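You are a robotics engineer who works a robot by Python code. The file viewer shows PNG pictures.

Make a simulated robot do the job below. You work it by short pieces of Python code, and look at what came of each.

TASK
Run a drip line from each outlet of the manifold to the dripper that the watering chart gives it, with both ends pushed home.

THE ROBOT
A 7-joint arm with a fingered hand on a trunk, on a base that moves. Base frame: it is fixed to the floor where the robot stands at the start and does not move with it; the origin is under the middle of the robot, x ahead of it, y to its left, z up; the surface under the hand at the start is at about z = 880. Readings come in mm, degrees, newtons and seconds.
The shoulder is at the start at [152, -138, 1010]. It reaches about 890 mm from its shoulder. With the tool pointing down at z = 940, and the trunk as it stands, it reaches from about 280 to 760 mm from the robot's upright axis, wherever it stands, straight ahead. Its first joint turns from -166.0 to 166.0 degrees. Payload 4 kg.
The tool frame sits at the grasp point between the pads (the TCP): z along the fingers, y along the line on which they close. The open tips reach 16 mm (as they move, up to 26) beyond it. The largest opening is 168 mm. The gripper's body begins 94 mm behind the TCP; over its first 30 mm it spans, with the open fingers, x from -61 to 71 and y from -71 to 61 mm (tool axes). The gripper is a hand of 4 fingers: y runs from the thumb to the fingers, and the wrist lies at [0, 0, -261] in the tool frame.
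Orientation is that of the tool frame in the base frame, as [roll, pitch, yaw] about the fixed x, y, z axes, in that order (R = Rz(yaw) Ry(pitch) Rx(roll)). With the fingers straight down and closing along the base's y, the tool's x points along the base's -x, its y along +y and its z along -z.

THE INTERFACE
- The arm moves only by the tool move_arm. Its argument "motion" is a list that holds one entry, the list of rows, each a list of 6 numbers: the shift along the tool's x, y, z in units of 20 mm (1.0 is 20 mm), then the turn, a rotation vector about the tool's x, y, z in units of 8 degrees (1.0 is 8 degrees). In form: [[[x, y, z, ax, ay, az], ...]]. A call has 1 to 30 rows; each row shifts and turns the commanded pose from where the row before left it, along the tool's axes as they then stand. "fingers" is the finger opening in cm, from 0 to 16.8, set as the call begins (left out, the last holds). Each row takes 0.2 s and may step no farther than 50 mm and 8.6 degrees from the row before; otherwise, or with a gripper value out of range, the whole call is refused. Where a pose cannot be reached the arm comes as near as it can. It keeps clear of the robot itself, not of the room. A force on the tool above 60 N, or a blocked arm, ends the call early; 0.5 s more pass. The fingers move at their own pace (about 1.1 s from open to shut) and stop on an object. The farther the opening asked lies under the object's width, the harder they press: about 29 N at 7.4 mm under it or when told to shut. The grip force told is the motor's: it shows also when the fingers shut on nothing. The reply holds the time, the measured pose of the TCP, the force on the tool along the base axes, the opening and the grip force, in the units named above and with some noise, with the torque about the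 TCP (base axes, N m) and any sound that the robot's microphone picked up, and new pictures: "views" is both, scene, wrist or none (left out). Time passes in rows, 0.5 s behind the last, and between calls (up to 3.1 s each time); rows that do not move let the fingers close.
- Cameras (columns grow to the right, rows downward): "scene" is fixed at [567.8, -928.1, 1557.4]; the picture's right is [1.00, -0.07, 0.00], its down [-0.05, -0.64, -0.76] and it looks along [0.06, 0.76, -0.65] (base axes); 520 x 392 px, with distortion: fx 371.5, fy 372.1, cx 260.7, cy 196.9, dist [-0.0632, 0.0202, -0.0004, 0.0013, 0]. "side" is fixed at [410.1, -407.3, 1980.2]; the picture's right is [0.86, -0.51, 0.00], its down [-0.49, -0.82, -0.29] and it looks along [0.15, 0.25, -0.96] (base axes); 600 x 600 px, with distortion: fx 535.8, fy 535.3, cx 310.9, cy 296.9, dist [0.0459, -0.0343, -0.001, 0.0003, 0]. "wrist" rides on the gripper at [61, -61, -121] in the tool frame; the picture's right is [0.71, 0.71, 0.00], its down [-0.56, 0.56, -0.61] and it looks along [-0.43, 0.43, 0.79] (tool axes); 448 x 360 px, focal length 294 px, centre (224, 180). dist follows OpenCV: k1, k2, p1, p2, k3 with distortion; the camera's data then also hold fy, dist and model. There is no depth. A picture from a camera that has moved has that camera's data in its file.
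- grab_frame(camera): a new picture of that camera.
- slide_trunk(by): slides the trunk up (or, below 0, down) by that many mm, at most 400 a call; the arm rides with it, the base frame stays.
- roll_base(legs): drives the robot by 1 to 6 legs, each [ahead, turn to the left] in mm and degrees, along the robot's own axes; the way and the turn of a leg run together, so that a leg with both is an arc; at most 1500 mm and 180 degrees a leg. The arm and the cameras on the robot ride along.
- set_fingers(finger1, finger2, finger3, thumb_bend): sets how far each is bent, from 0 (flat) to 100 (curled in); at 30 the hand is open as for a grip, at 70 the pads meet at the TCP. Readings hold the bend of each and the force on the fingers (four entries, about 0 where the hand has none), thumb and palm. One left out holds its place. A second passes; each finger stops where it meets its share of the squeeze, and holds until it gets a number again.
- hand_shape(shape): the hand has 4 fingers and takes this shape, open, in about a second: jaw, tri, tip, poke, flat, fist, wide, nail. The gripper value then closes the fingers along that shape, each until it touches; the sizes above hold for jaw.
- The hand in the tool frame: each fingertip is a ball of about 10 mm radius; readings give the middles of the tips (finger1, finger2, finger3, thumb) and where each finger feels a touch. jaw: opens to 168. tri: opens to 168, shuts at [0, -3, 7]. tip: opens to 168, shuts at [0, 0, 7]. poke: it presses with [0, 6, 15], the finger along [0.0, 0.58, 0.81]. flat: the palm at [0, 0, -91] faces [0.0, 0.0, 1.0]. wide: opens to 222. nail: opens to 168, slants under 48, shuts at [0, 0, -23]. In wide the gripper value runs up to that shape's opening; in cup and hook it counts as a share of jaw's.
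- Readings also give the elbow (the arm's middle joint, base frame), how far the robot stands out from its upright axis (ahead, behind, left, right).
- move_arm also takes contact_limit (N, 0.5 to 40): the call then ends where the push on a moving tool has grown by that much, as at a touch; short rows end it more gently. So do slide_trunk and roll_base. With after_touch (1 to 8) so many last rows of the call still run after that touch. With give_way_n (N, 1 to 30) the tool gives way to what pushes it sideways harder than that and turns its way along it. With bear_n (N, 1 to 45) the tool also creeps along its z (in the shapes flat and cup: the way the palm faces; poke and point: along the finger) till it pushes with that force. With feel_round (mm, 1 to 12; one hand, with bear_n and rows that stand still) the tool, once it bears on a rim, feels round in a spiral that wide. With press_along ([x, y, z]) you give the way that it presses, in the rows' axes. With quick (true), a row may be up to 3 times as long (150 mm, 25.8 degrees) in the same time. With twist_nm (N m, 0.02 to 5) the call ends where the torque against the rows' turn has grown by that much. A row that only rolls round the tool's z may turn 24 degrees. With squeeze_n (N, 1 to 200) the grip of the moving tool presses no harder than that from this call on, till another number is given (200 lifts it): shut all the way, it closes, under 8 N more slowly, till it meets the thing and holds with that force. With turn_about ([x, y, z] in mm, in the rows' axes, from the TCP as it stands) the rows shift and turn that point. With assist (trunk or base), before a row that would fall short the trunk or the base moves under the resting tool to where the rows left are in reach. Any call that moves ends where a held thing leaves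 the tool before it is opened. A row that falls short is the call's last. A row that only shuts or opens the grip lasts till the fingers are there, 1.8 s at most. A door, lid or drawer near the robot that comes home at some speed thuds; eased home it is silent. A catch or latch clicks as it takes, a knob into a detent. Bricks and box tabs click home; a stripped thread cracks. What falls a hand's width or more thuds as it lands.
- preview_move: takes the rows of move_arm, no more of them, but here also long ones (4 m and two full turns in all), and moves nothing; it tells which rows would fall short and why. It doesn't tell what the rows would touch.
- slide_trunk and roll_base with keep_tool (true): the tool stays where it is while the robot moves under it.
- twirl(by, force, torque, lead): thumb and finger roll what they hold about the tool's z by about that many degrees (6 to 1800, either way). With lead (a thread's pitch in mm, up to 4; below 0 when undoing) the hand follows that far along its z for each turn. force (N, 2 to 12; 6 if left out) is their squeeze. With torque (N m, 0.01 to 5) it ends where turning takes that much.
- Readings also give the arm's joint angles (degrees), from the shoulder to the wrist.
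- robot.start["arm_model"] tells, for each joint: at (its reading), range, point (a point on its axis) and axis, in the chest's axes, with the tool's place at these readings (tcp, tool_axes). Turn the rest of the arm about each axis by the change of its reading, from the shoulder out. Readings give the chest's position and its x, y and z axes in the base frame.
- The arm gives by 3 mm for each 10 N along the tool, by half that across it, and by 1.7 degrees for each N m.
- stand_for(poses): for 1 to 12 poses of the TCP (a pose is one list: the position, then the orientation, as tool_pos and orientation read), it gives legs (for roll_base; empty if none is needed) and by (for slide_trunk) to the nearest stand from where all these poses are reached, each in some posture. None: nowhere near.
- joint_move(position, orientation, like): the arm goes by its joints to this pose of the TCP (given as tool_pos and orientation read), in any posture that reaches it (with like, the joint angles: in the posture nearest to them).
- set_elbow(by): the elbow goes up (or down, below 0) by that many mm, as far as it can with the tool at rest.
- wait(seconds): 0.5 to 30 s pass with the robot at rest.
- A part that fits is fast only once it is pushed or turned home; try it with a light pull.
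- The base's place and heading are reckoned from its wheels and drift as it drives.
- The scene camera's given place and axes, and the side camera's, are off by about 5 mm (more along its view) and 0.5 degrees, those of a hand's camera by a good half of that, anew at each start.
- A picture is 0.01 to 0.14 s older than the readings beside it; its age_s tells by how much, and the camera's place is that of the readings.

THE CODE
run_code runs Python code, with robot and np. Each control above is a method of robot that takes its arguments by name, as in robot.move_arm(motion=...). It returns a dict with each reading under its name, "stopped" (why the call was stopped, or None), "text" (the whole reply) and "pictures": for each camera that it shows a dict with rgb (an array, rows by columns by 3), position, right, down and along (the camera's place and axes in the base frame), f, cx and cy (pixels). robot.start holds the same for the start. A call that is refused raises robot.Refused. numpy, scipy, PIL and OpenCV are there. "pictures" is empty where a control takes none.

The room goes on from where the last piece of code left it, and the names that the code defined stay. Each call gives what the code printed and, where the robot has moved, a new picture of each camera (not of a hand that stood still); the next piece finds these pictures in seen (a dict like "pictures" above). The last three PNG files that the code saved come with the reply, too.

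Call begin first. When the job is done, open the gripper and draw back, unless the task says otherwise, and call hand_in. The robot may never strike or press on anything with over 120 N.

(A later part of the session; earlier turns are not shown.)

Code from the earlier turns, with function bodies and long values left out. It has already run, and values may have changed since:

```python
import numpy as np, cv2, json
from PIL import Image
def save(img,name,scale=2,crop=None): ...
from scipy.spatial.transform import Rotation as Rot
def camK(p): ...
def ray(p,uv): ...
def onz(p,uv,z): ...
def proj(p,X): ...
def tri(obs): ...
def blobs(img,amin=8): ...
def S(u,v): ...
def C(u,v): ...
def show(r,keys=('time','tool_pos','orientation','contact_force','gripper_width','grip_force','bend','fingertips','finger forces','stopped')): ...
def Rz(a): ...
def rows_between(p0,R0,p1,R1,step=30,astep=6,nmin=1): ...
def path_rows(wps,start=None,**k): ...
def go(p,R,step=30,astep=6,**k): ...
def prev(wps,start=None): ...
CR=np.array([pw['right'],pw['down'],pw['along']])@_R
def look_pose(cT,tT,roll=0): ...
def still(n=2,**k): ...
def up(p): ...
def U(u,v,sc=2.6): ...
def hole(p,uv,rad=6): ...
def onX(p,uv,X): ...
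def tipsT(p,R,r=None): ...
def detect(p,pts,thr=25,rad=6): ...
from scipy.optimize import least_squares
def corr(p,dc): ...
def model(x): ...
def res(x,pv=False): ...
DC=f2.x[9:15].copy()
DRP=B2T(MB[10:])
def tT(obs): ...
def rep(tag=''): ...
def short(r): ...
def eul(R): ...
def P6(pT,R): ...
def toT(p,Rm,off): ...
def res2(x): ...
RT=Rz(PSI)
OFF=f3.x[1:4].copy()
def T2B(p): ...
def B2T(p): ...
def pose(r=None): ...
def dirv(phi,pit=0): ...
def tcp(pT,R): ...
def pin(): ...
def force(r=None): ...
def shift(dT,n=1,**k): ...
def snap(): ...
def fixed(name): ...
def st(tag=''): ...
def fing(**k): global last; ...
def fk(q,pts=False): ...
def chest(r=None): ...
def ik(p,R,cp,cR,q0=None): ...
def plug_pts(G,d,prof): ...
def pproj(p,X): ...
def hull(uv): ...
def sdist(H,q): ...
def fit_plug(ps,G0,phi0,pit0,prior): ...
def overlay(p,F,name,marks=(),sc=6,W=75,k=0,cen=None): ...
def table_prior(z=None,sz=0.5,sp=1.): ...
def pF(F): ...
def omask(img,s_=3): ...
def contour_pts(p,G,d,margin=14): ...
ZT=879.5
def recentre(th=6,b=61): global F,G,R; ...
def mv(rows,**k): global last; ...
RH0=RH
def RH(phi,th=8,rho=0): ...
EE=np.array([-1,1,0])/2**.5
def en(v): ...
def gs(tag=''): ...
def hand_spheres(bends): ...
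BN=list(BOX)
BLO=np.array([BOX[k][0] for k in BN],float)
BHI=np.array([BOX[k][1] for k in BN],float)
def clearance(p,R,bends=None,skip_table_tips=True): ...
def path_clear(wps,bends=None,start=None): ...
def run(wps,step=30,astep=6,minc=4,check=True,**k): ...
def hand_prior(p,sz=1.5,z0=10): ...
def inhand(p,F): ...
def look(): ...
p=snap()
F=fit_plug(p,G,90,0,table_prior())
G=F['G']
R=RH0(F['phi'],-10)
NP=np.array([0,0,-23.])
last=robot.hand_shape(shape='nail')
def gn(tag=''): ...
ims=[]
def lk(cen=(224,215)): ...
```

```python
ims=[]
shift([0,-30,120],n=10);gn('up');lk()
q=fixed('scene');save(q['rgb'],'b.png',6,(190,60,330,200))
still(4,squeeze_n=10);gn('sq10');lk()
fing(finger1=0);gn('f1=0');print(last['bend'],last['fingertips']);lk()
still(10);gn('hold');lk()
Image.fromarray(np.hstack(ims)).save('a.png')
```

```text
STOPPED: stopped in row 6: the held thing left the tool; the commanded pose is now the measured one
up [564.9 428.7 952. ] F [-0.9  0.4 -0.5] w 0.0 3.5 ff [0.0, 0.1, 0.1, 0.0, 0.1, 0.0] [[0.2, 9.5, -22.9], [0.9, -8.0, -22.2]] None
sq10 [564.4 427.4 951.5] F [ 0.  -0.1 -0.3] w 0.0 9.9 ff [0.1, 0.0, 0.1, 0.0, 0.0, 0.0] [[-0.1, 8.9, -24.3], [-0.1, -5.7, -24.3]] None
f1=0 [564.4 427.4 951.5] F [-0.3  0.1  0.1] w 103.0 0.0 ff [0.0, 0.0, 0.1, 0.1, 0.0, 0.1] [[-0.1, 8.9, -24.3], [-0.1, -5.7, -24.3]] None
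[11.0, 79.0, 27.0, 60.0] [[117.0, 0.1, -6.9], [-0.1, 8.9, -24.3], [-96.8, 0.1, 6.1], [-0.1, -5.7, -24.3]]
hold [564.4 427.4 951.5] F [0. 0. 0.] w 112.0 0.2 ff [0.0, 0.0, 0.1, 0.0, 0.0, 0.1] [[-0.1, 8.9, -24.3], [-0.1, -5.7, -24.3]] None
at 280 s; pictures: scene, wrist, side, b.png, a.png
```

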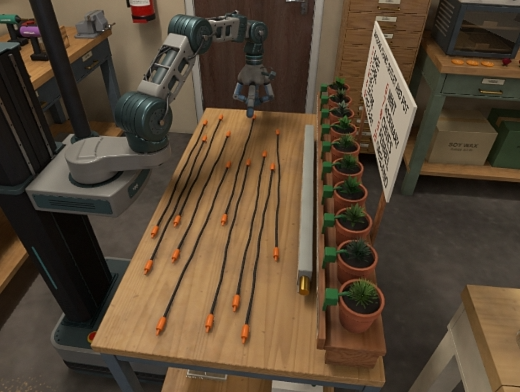

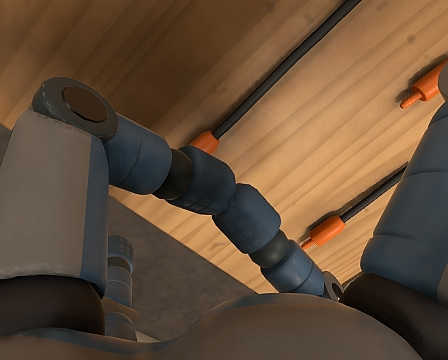

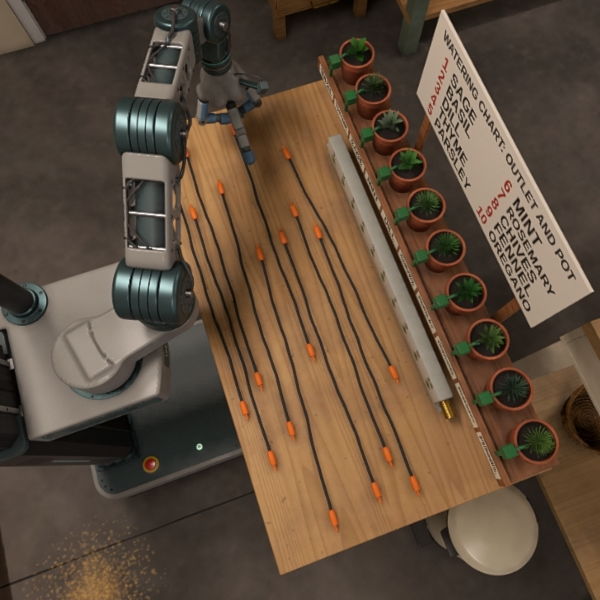

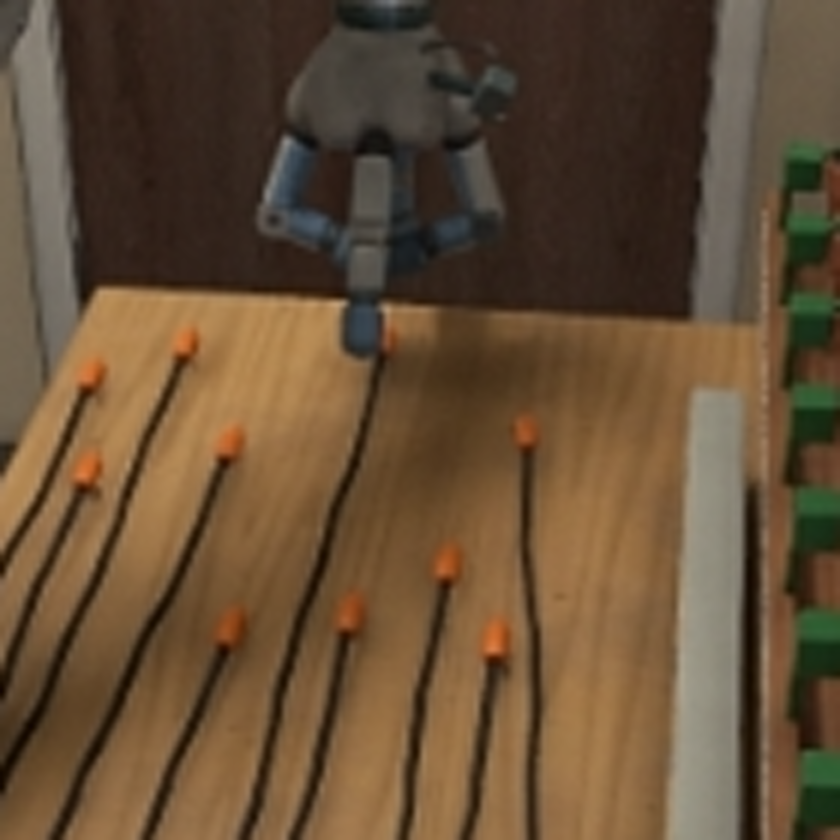

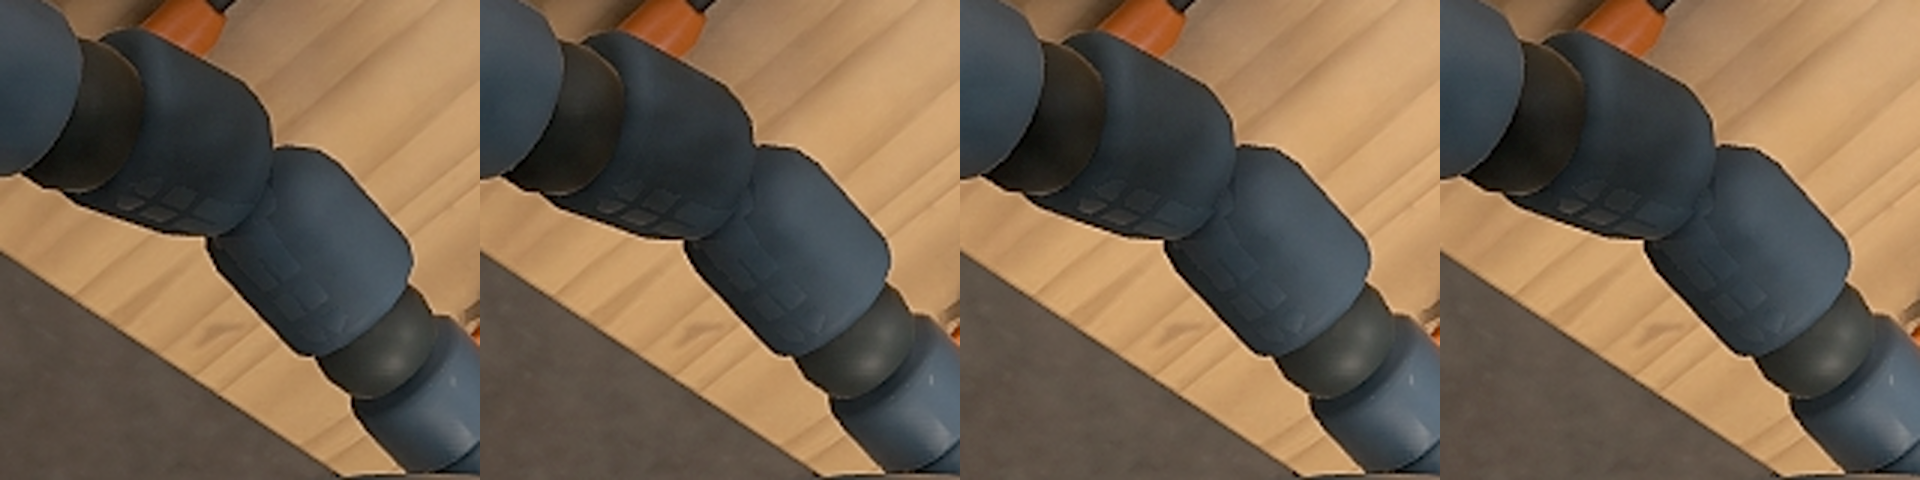

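```python
still(1,squeeze_n=200);shift([0,0,40],n=3)
fing(finger1=50,finger3=50,finger2=40,thumb_bend=0)
for i in range(4): fing(finger1=56,finger3=56,finger2=100,thumb_bend=0)
print(last['bend'],last['fingertips'])
def RH(phi,th=6,rho=0): return RH0(phi,th,rho)@Rz(np.radians(90))
PIN=np.array([0,0,7.]);EE=np.array([0,1.,0]);NN=np.array([1.,0,0])
def gs(tag=''):
    t=last['fingertips'];tc=last.get('touch')
    print(tag,'pin',pin(),'F',force(),'b',last['bend'][0:3:2],'ff',last['finger forces'][0:3:2],'tips',t[0],t[2],'touch',tc,last.get('sound') or '')
def clearance(p,R,bends=None):
    S_,names=hand_spheres(last['bend'] if bends is None else bends)
    C_=S_[:,:3]@R.T+p
    dd=np.maximum(BLO[None]-C_[:,None],C_[:,None]-BHI[None])
    D=np.linalg.norm(np.maximum(dd,0),axis=2)+np.minimum(dd.max(2),0)-S_[:,3:]
    for i,n_ in enumerate(names):
        if n_ in('f1','f3'): D[i,BN.index('table')]+=20
    i,j=np.unravel_index(D.argmin(),D.shape);return round(float(D[i,j]),1),names[i],BN[j]
def hand_prior(p,sy=0.6):
    tp,R=p['tool'];mid=(p['tips'][0]+p['tips'][2])/2
    def pri_hand(x):
        d=R.T@dirv(x[3],x[4]);g=R.T@(x[:3]-tp);g=g-d*g[1]/d[1]
        return [(g[0]-mid[0])/sy,d[0]/0.04,(g[2]-9)/4]
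    return pri_hand
def look(cen=(224,175)):
    p=snap();tp,Rr=p['tool'];d=Rr@EE
    Fh=fit_plug(p,tp+Rr@[0,0,10],np.degrees(np.arctan2(d[1],d[0])),0,hand_prior(p))
    if Fh: print('   ',inhand(p,Fh),'rms %.2f'%Fh['rms'])
    ims.append(overlay(p,Fh,None,marks=[pin()],sc=4,cen=cen,W=60));return p,Fh
def omask(img,s_=3):
    f=cv2.resize(cv2.GaussianBlur(img.astype(np.float32),(0,0),0.5),None,fx=s_,fy=s_,interpolation=cv2.INTER_LINEAR)
    r,g,b=f[...,0],f[...,1],f[...,2]
    c=r-1.6*g
    core=((g<0.52*r)&(b<0.33*r)&(r>40))
    mx=cv2.dilate(cv2.GaussianBlur(c*core,(0,0),1.5),cv2.getStructuringElement(cv2.MORPH_ELLIPSE,(11,11)))
    return ((c>0.35*mx)&(c>9)&(cv2.dilate(core.astype(np.uint8),np.ones((5,5),np.uint8))>0)).astype(np.uint8),f
G=np.array([563,432,886.5]);R=RH(92)
run([(G+[0,0,70],R)])
p=snap();F=fit_plug(p,G,92,0,table_prior());pF(F);G=F['G'];R=RH(F['phi'])
run([(G+[0,0,25],R)],step=15);fing(finger1=63,finger3=63)
p=snap();F=fit_plug(p,G,F['phi'],0,table_prior());pF(F);G=F['G'];R=RH(F['phi'])
run([(np.r_[G[:2],895],R)],step=10);shift([0,0,-7],n=7,contact_limit=1.5);gs('down')
ims=[];look()
still(1,squeeze_n=7);fing(finger1=72,finger3=72);gs('set')
for i in range(3): still(2,bear_n=2);gs()
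look()
Image.fromarray(np.hstack(ims)).save('a.png')
```

```text
[56.0, 100.0, 56.0, 0.0] [[38.8, 0.1, 7.0], [0.2, -24.1, -53.0], [-39.6, 0.6, 6.5], [0.3, -125.3, -15.3]]
G [565.5 438.1 886.4] phi 89.9 pit -0.2 rms 0.30 n 145
G [564.5 437.3 886.5] phi 89.1 pit -0.0 rms 0.35 n 166
down pin [566.6 436.5 891.1] F [ 0.1 -0.9  2.8] b [63.0, 63.0] ff [0.8, 1.7] tips [23.6, -0.2, 7.4] [-24.8, 0.0, 6.1] touch [[24.9, -6.2, 18.4], None, [-24.8, -6.2, 18.3], None] 
STOPPED: stopped in row 1: the held thing left the tool; the commanded pose is now the measured one
    in hand: G [-1.4 -0.7 10.2] tip [25.4 -0.6 13.5] yaw 0.4 pitch -7.0 rms 0.30
set pin [565.5 437.6 890.5] F [0.  0.1 1. ] b [64.0, 64.0] ff [0.6, 0.2] tips [20.3, -0.3, 6.7] [-21.7, 0.2, 6.5] touch [[22.3, -6.0, 18.0], None, None, None] 
 pin [565.4 437.7 890.5] F [-0.   0.   0.6] b [64.0, 65.0] ff [0.6, 0.3] tips [20.3, -0.3, 6.7] [-20.7, -0.3, 6.2] touch [[22.0, -5.8, 18.1], None, None, None] 
 pin [565.3 437.7 890.4] F [-0.2  0.2  2.8] b [64.0, 65.0] ff [1.6, 1.1] tips [20.3, -0.3, 6.7] [-20.7, -0.3, 6.2] touch [[21.7, -5.5, 18.6], None, [-21.9, -6.0, 18.3], None] 
 pin [565.3 437.8 890.3] F [-0.5  0.1  1.5] b [65.0, 65.0] ff [1.7, 1.2] tips [20.3, -0.3, 6.7] [-20.7, -0.3, 6.2] touch [[21.9, -5.4, 18.1], None, [-21.0, -5.7, 18.0], None] 
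    in hand: G [-0.3  0.2 10.3] tip [26.6  0.6 13.2] yaw 0.9 pitch -6.1 rms 0.38
at 302 s; pictures: scene, wrist, side, a.png
```

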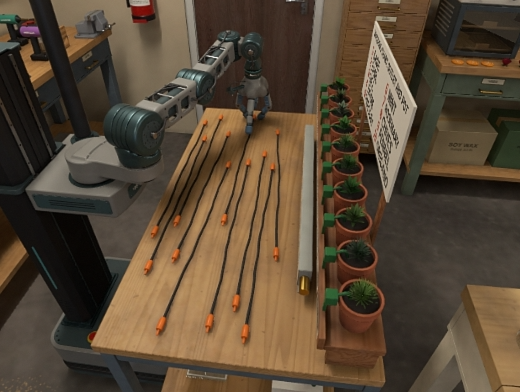

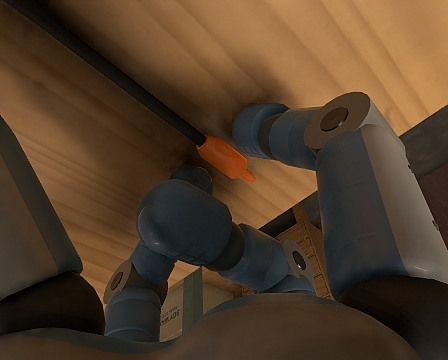

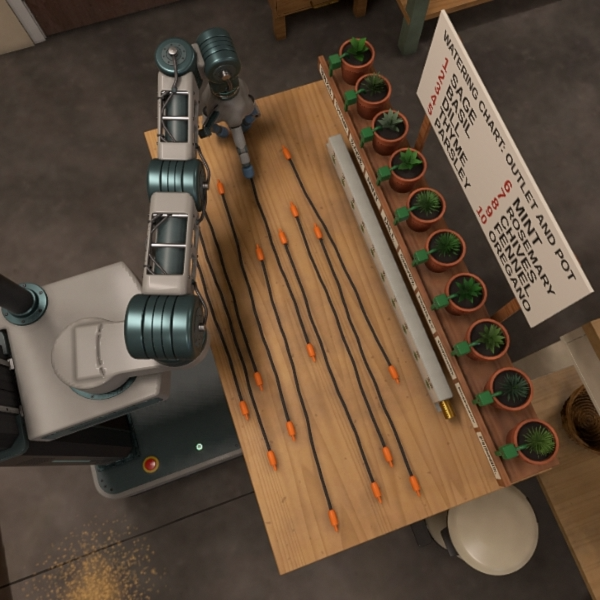

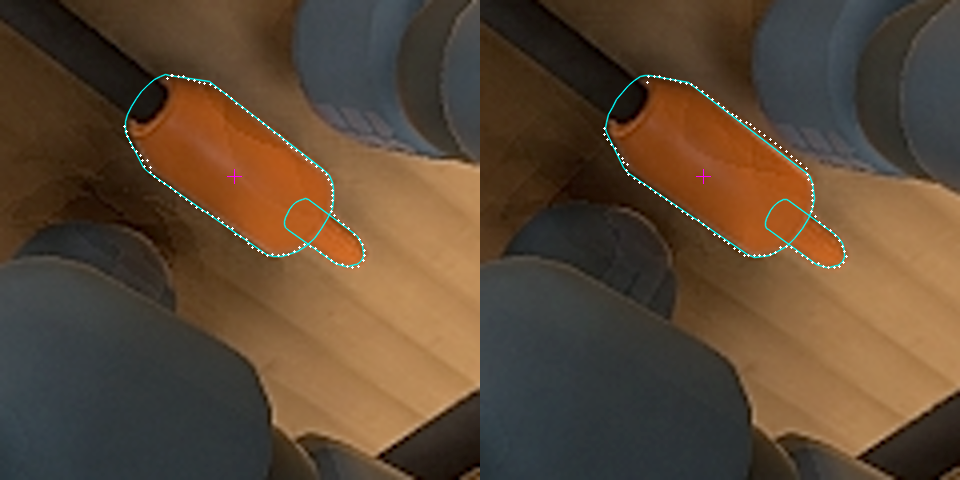

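```python
ims=[]
shift([0,0,0.5],squeeze_n=16);gs()
fing(finger1=70,finger3=70);gs('set')
for i in range(3): still(2);gs()
look()
Image.fromarray(np.hstack(ims)).save('a.png')
```

```text
pin [565.3 437.8 890.4] F [-0.3  0.3  1.2] b [65.0, 65.0] ff [0.2, 0.5] tips [20.5, 0.2, 6.2] [-20.7, -0.3, 6.2] touch [None, None, [-22.3, -6.0, 18.0], None] 
set pin [564.2 438.1 892.7] F [-0.  -0.1  1.8] b [68.0, 67.0] ff [4.1, 3.9] tips [12.2, -0.4, 8.0] [-13.7, 0.4, 8.3] touch [[8.9, -1.7, 13.9], None, [-9.5, -1.8, 14.2], None] 
 pin [564.6 438.  892.8] F [ 0.2 -0.2  4.7] b [68.0, 68.0] ff [4.9, 7.5] tips [12.2, -0.4, 8.0] [-13.4, -0.2, 9.1] touch [[6.3, -0.1, 10.0], None, [-8.6, -2.3, 12.4], None] 
 pin [564.4 438.1 892.7] F [ 0.2 -0.5  4.3] b [68.0, 67.0] ff [5.2, 8.1] tips [12.2, -0.4, 8.0] [-13.4, -0.2, 9.1] touch [[5.6, -0.5, 10.2], None, [-9.2, -2.0, 13.8], None] 
 pin [564.4 438.1 892.7] F [-0.3 -0.5  3.9] b [68.0, 67.0] ff [5.2, 8.1] tips [12.2, -0.4, 8.0] [-13.4, -0.2, 9.1] touch [[5.8, 0.2, 9.9], None, [-9.0, -2.3, 12.2], None] 
    in hand: G [-2.4 -0.5 12.6] tip [24.5 -0.1 14.9] yaw 0.9 pitch -4.9 rms 0.72
at 306 s; pictures: scene, wrist, side, a.png
```

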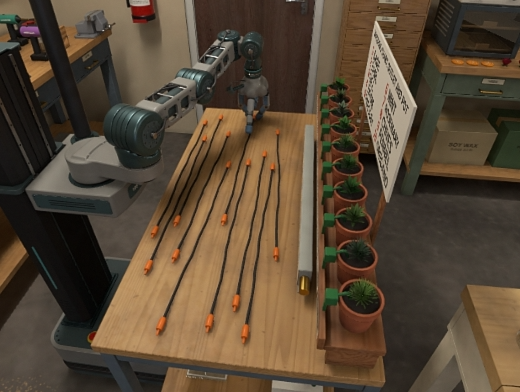

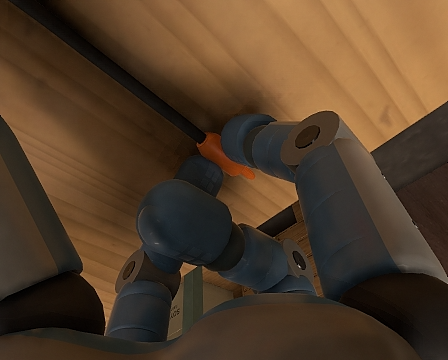

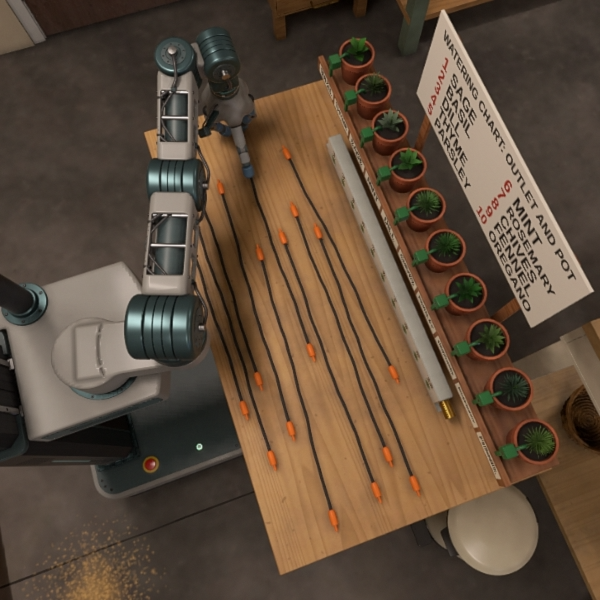

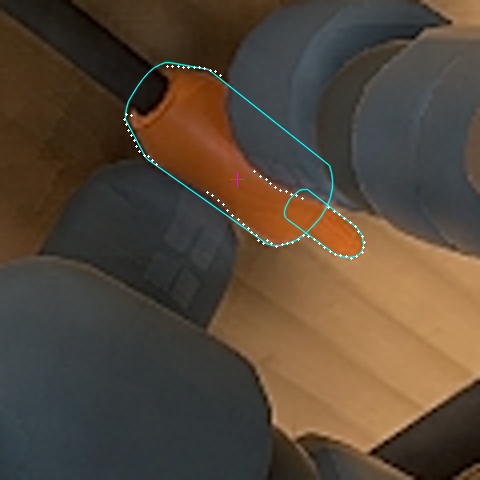

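```python
ims=[]
for dz in (2,2,4,10):
    shift([0,0,dz],n=2);gs(dz)
    if last['finger forces'][0]<0.5: break
look()
Image.fromarray(np.hstack(ims)).save('a.png')
```

```text
2 pin [564.4 438.1 892.8] F [-0.8  0.4  3. ] b [68.0, 67.0] ff [5.0, 6.7] tips [12.2, -0.4, 8.0] [-13.4, -0.2, 9.1] touch [[5.1, 0.7, 10.3], None, [-7.9, -2.0, 13.5], None] 
2 pin [565.9 437.7 893.6] F [-0.5 -0.5 -0.1] b [68.0, 67.0] ff [3.5, 3.6] tips [12.2, -0.4, 8.0] [-14.2, -0.5, 8.8] touch [[6.9, -0.2, 9.9], None, [-6.2, -0.1, 9.7], None] 
4 pin [565.1 437.9 897.8] F [-0.4 -0.7 -0.5] b [69.0, 66.0] ff [4.4, 4.5] tips [10.2, 0.1, 6.0] [-14.6, 0.5, 8.8] touch [[3.6, -0.3, 9.6], None, [-8.4, 0.3, 11.2], None] 
10 pin [564.4 435.2 908.9] F [-0.4  0.2 -0.3] b [69.0, 66.0] ff [4.3, 4.5] tips [10.2, 0.1, 6.0] [-14.6, 0.5, 8.8] touch [[4.3, -0.2, 9.9], None, [-8.1, 0.9, 11.4], None] 
    in hand: G [ 0.4 -2.1 12.2] tip [27.3 -1.4 13.7] yaw 1.4 pitch -3.2 rms 0.68
at 309 s; pictures: scene, wrist, side, a.png
```

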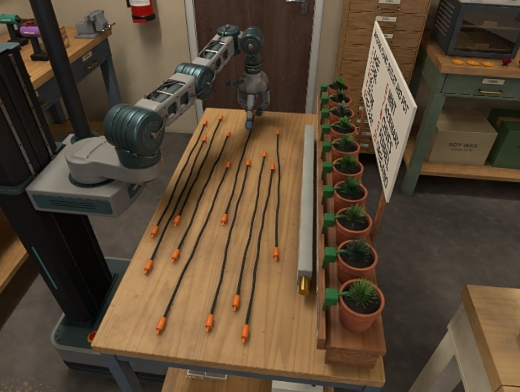

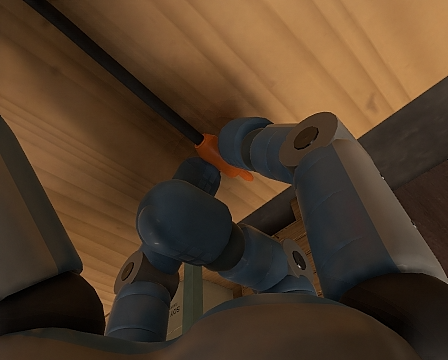

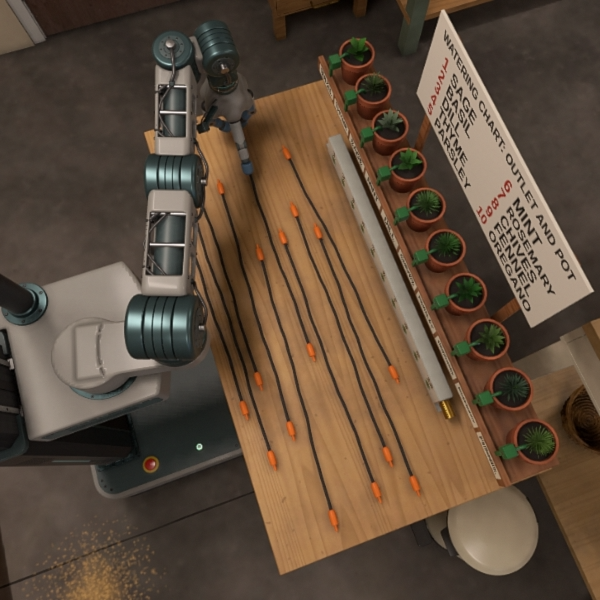

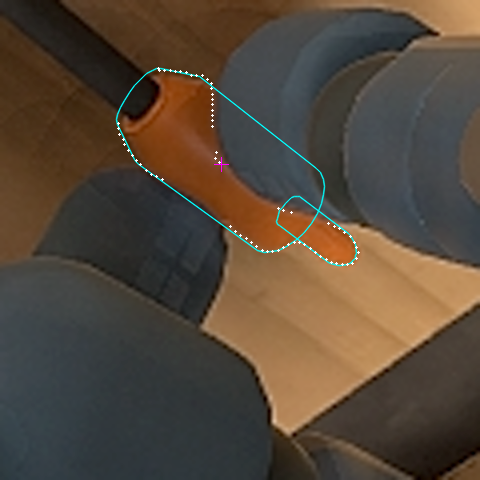

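```python
ims=[]
still(15);gs('wait');look()
shift([0,0,15],n=5);gs('up');look()
still(15);gs('wait');look()
Image.fromarray(np.hstack(ims)).save('a.png')
```

```text
wait pin [564.3 435.1 908.6] F [-0.  -0.1 -0.1] b [69.0, 66.0] ff [4.3, 4.5] tips [10.2, 0.1, 6.0] [-14.6, 0.5, 8.8] touch [[4.3, -0.2, 9.8], None, [-8.1, -0.3, 11.2], None] 
    in hand: G [ 0.4 -2.  12.2] tip [27.4 -1.4 13.7] yaw 1.4 pitch -3.1 rms 0.65
up pin [564.7 436.3 923.6] F [-1.2  0.7  0.3] b [69.0, 66.0] ff [4.3, 4.4] tips [10.2, 0.1, 6.0] [-14.6, 0.5, 8.8] touch [[4.0, -0.1, 10.6], None, [-7.7, 0.3, 10.6], None] 
    in hand: G [-0.6 -2.3 14. ] tip [26.3 -2.1 16.4] yaw 0.3 pitch -5.0 rms 0.66
wait pin [564.7 436.4 923.4] F [-0.2 -0.2 -0.1] b [69.0, 66.0] ff [4.3, 4.4] tips [10.2, 0.1, 6.0] [-14.6, 0.5, 8.8] touch [[4.1, 0.1, 10.4], None, [-7.9, 0.1, 10.4], None] 
    in hand: G [-0.6 -2.3 13.9] tip [26.3 -2.1 16.2] yaw 0.4 pitch -4.7 rms 0.65
at 317 s; pictures: scene, wrist, side, a.png
```

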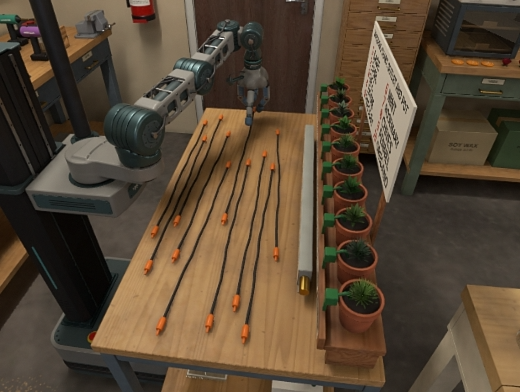

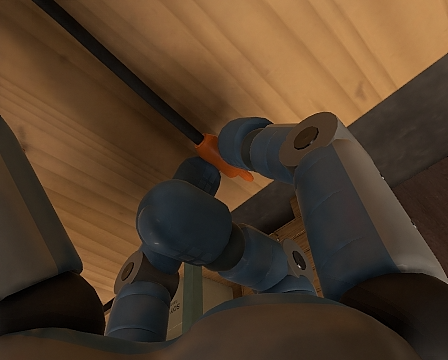

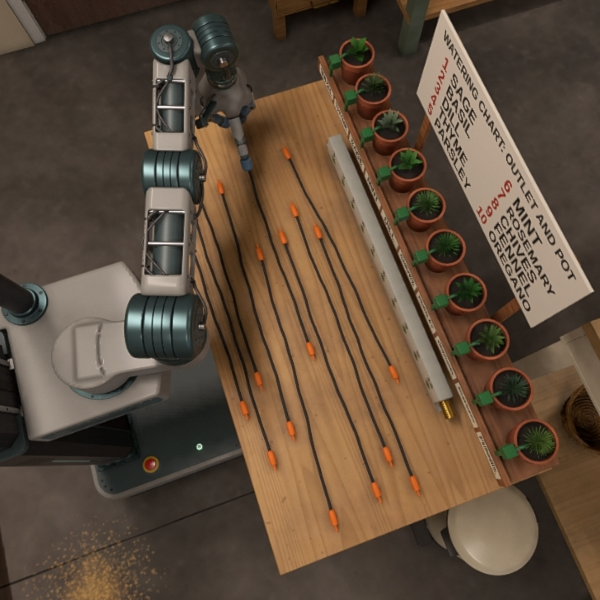

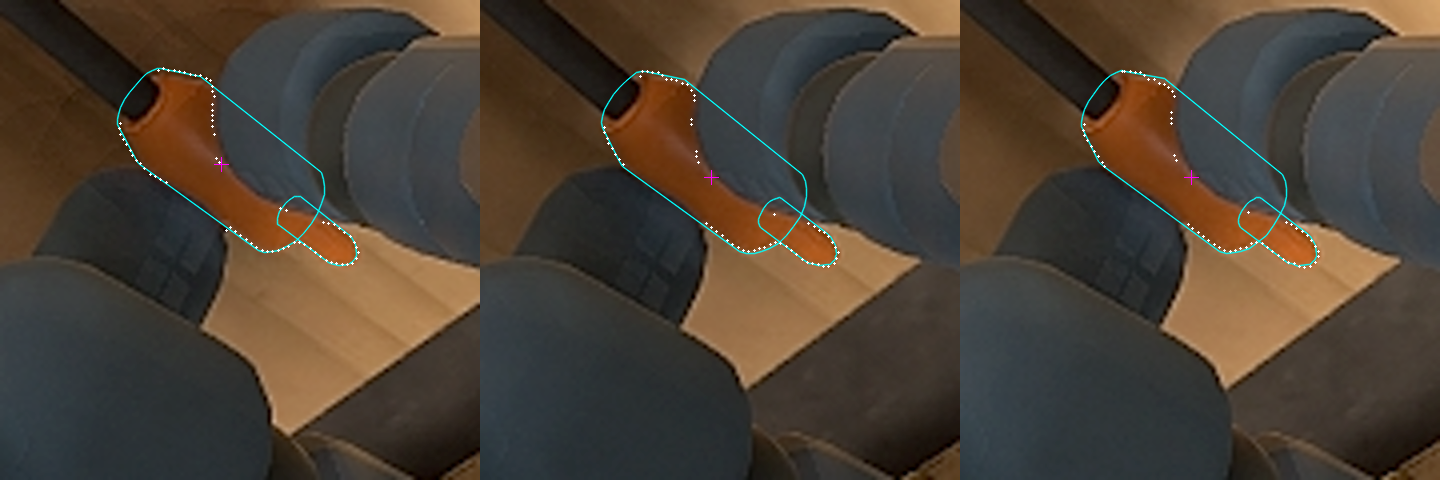

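```python
CRn=CR.copy();u_,_,v_=np.linalg.svd(CRn);CRn=u_@v_
CPn=np.array([61,-61,-121.])
def snap():
    r=still(1,views='wrist');p=r['pictures']['wrist'];q=toT(corr(p,DC),RT,OFF);p=toT(p,RT,OFF)
    Rt=Rot.from_matrix(np.array([p['right'],p['down'],p['along']]).T@CRn).as_matrix()
    q['tool']=(p['position']-Rt@CPn,Rt);q['tips']=np.array(r['fingertips']);return q
def held(): return min(last['finger forces'][0],last['finger forces'][2])>1.0
ims=[];look()
for i in range(5):
    shift([0,-6,20],n=5);gs('up')
    if not held(): break
    if i in(1,3,4): look()
Image.fromarray(np.hstack(ims)).save('a.png')
q=fixed('scene');save(q['rgb'],'b.png',6,(190,60,330,200))
```

```text
in hand: G [-0.2 -2.3 13.5] tip [26.8 -2.  15.4] yaw 0.6 pitch -3.9 rms 0.65
up pin [565.3 431.6 943.8] F [ 0.4 -0.7  0.8] b [69.0, 66.0] ff [4.2, 4.4] tips [10.2, 0.1, 6.0] [-14.6, 0.5, 8.8] touch [[4.3, -0.2, 9.0], None, [-7.7, 0.6, 11.0], None] 
up pin [566.5 425.5 961.8] F [-0.4 -0.8 -0.3] b [72.0, 69.0] ff [0.0, 0.0] tips [6.6, -0.3, 5.0] [-11.9, 0.0, 7.3] touch None
at 321 s; pictures: scene, wrist, side, a.png, b.png
```

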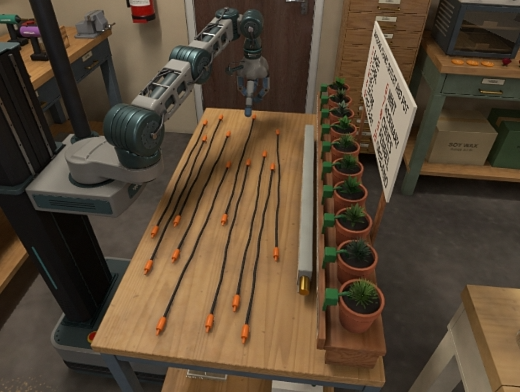

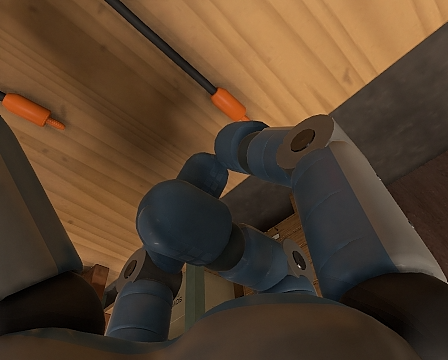

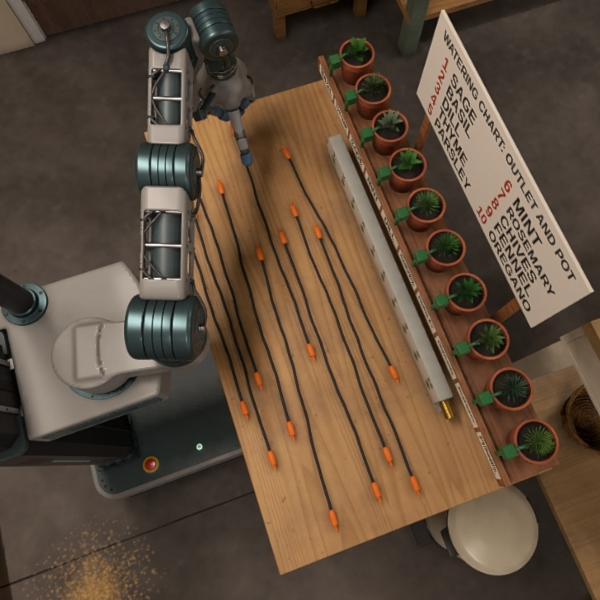

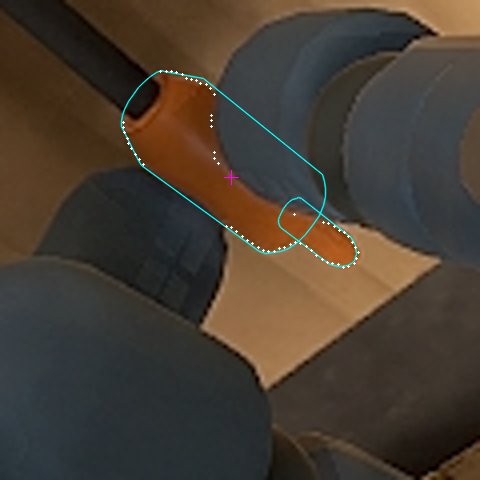

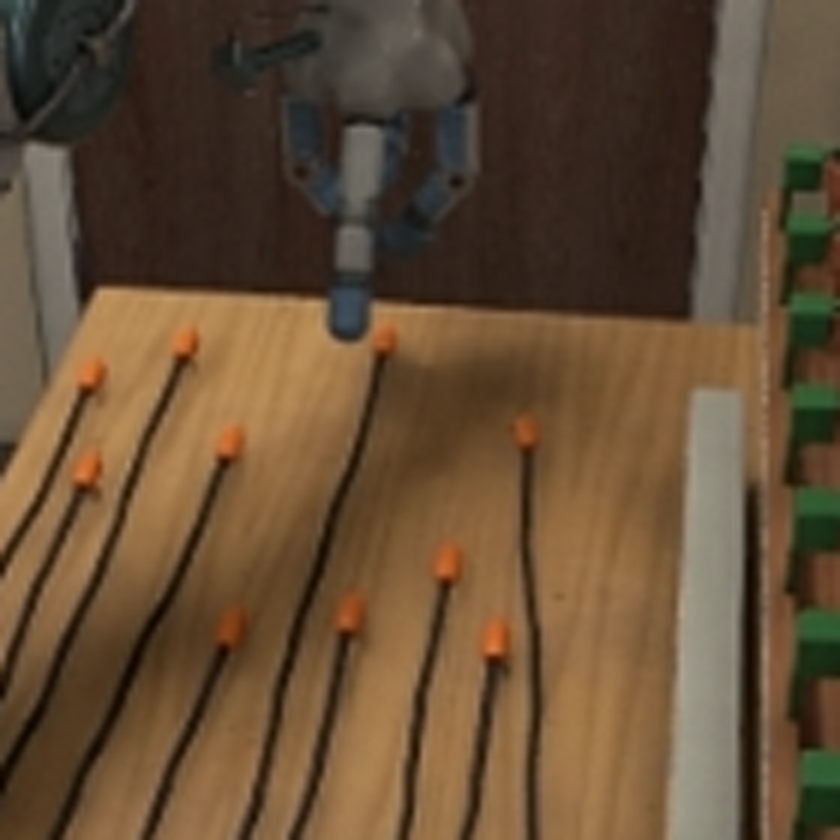

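```python
fing(finger1=58,finger3=58)
run([(np.array([600,330,1000.]),RH(45))])
def pv(wps):
    w=[(tcp(a,b),b) for a,b in wps]
    t=robot.preview_move(motion=[path_rows(w,step=80,astep=15)[:30]])['text'].split('\n')[0]
    return t[:200],path_clear(w,[68,100,68,0])
for i,rhos in ((0,(30,40,50)),(1,(0,15,30)),(2,(0,10)),(7,(0,-10)),(8,(0,-15,-30)),(9,(-30,-40,-50))):
    for rho in rhos:
        R=RH(0,6,rho);print(i+1,rho,pv([(DRP[i]-[110,0,0],R),(DRP[i]-[8,0,0],R)]))
```

```text
1 30 ("would fall short: row 6 (row 6: the arm can't take that pose from this posture; short by 23.0 mm and 0.0 degrees; no clear posture reaches the last pose from here; it does with the base 100.0 mm ahead", (-2.9, 'f1', 'drp1'))
1 40 ('every row is in reach', (-3.0, 'f1', 'drp1'))
1 50 ('every row is in reach', (-3.0, 'f1', 'drp1'))
2 0 ("would fall short: row 5, 6 (row 5: the arm can't take that pose from this posture; short by 7.0 mm and 0.0 degrees; no clear posture reaches the last pose from here; it does with the base 100.0 mm ahe", (-2.4, 'f1', 'drp2'))
2 15 ('would fall short: row 6 (row 6: joint 4 at its end (1 is at the shoulder); short by 4.0 mm and 0.0 degrees; no clear posture reaches the last pose from here; it does with the base 100.0 mm ahead and 0', (-2.6, 'f3', 'drp2'))
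2 30 ('every row is in reach', (-2.9, 'f1', 'drp2'))
3 0 ('every row is in reach', (-2.4, 'f1', 'drp3'))
3 10 ('every row is in reach', (-2.5, 'f3', 'drp3'))
8 0 ('every row is in reach', (-2.4, 'f1', 'drp8'))
8 -10 ('every row is in reach', (-2.5, 'f1', 'drp8'))
9 0 ('every row is in reach', (-2.4, 'f1', 'drp9'))
9 -15 ("would fall short: row 11 (row 11: the arm can't take that pose from this posture; short by 14.0 mm and 0.0 degrees; another posture of the arm reaches the last pose; with assist the robot looks for a ", (-2.6, 'f1', 'drp9'))
9 -30 ('every row is in reach', (-2.9, 'f1', 'drp9'))
10 -30 ("would fall short: row 12 (row 12: the arm can't take that pose from this posture; short by 17.0 mm and 0.0 degrees; no clear posture reaches the last pose from here; it does with the base 100.0 mm ahe", (-2.9, 'f1', 'drp10'))
10 -40 ('every row is in reach', (-3.0, 'f1', 'drp10'))
10 -50 ('every row is in reach', (-3.0, 'f1', 'drp10'))
at 325 s; pictures: scene, wrist, side
```

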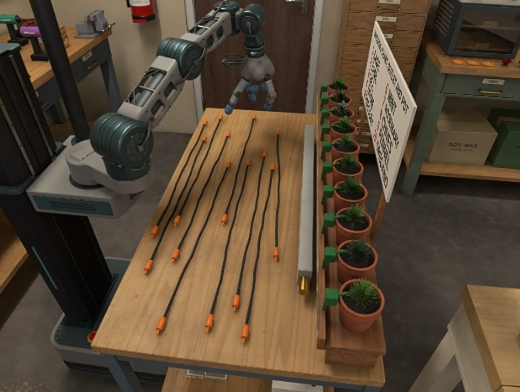

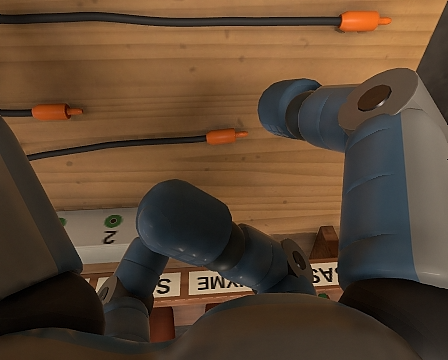

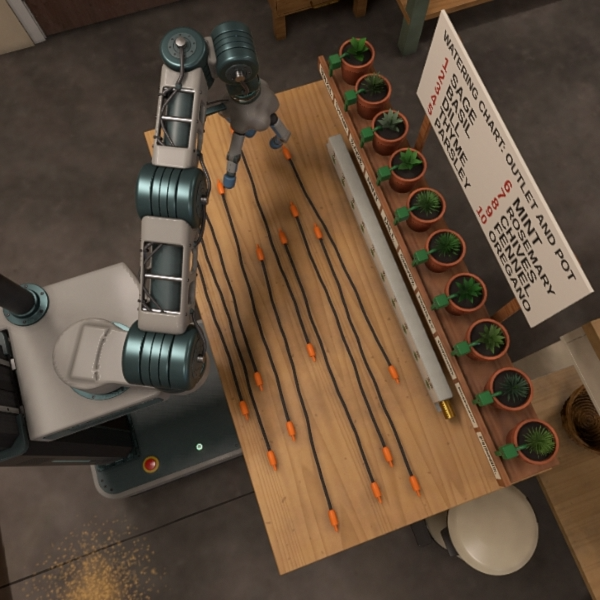

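```python
def ortho(p,xr,yr,z,res=1.0):
    "rows: X from far to near; cols: Y from + to -"
    X=np.arange(xr[1],xr[0],-res);Y=np.arange(yr[1],yr[0],-res)
    XX,YY=np.meshgrid(X,Y,indexing='ij');P=np.stack([XX,YY,np.full_like(XX,z,dtype=float)],-1)
    Xc=(P-p['position'])@np.array([p['right'],p['down'],p['along']]).T
    n=Xc[...,:2]/np.maximum(Xc[...,2:],1e-3)
    if 'dist' in p:
        k1,k2,p1,p2,k3=p['dist'];r2=(n**2).sum(-1);x,y=n[...,0],n[...,1];m=1+k1*r2+k2*r2*r2
        n=np.stack([x*m+2*p1*x*y+p2*(r2+2*x*x),y*m+p1*(r2+2*y*y)+2*p2*x*y],-1)
    uv=(n*[p['f'],p.get('fy',p['f'])]+[p['cx'],p['cy']]).astype(np.float32)
    return cv2.remap(p['rgb'],uv[...,0],uv[...,1],cv2.INTER_CUBIC),X,Y
def omap(p,name,xr=(300,900),yr=(-540,560),z=884,res=0.7,marks=(),grid=50):
    im,X,Y=ortho(p,xr,yr,z,res);im=(255*(im/255.)**0.8).astype(np.uint8)
    px=lambda x,y:(int((yr[1]-y)/res),int((xr[1]-x)/res))
    for x in range(int(np.ceil(xr[0]/grid))*grid,int(xr[1])+1,grid):
        cv2.putText(im,str(x),(2,px(x,0)[1]+4),0,0.42,(255,255,0),1,cv2.LINE_AA)
        for y in range(int(np.ceil(yr[0]/grid))*grid,int(yr[1])+1,grid):
            cv2.drawMarker(im,px(x,y),(0,255,255) if (x%100 or y%100) else (0,90,255),cv2.MARKER_CROSS,5,1)
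    for y in range(int(np.ceil(yr[0]/grid))*grid,int(yr[1])+1,grid): cv2.putText(im,str(y),(px(0,y)[0]-14,im.shape[0]-4),0,0.42,(255,255,0),1,cv2.LINE_AA)
    for m in marks: cv2.circle(im,px(m[0],m[1]),4,(255,0,255),1)
    if name: Image.fromarray(im).save(name)
    return im
def tube_at(p,c,phi,half=22,search=14):
    c=np.array([c[0],c[1],ZT+3.]);
    for it in range(2):
        d=dirv(phi);n=np.array([-d[1],d[0],0]);S_=np.arange(-half,half+1,2.);W=np.arange(-search-5,search+5.01,0.25)
        P=c+S_[:,None,None]*d+W[None,:,None]*n;uv=pproj(p,P).astype(np.float32)
        im=cv2.remap(p['rgb'].astype(np.float32),uv[...,0],uv[...,1],cv2.INTER_LINEAR,borderValue=(255,100,0))
        r,g,b=im[...,0],im[...,1],im[...,2]
        dark=np.clip((b+6)/(r+6)-0.5,0,0.3)/0.3*(r<100)*(b<r+10)
        k=np.zeros(49);k[12:37]=1/25;k[:8]=k[-8:]=-1/32
        sc_=cv2.filter2D(dark.astype(np.float32),-1,k[None]);sc_[:,:20]=-1;sc_[:,-20:]=-1
        sc_=sc_-0.004*np.abs(W)[None]
        j=sc_.argmax(1);ok=sc_.max(1)>0.4
        if ok.sum()<8: return None
        w=W[j][ok];s2=S_[ok];o=least_squares(lambda x:x[0]+x[1]*s2-w,[np.median(w),0],loss='cauchy',f_scale=0.7)
        c=c+n*o.x[0];phi=phi+np.degrees(np.arctan(o.x[1]));search=4
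    return c,phi,float(np.std(o.fun)),int(ok.sum())
p=snap();omap(p,'a.png',(480,760),(150,520),z=882.5,res=0.4)
for y in (300,330,360,390): print(tube_at(p,(562,y),90))
pw_=p
run([(np.array([420,-330,1100.]),RH(0))],step=40)
q=fixed('side');_=omap(q,'b.png')
```

```text
(array([564.7, 300. , 882.5]), np.float64(87.63805469446201), 0.23046398010341076, 23)
(array([565.3, 330. , 882.5]), np.float64(90.3233529622947), 0.09384752245585996, 23)
(array([565.3, 360. , 882.5]), np.float64(89.82190898019726), 0.21596063159820061, 23)
(array([565.4, 390. , 882.5]), np.float64(90.39835284330016), 0.1669323123942417, 23)
at 330 s; pictures: scene, wrist, side, a.png, b.png
```

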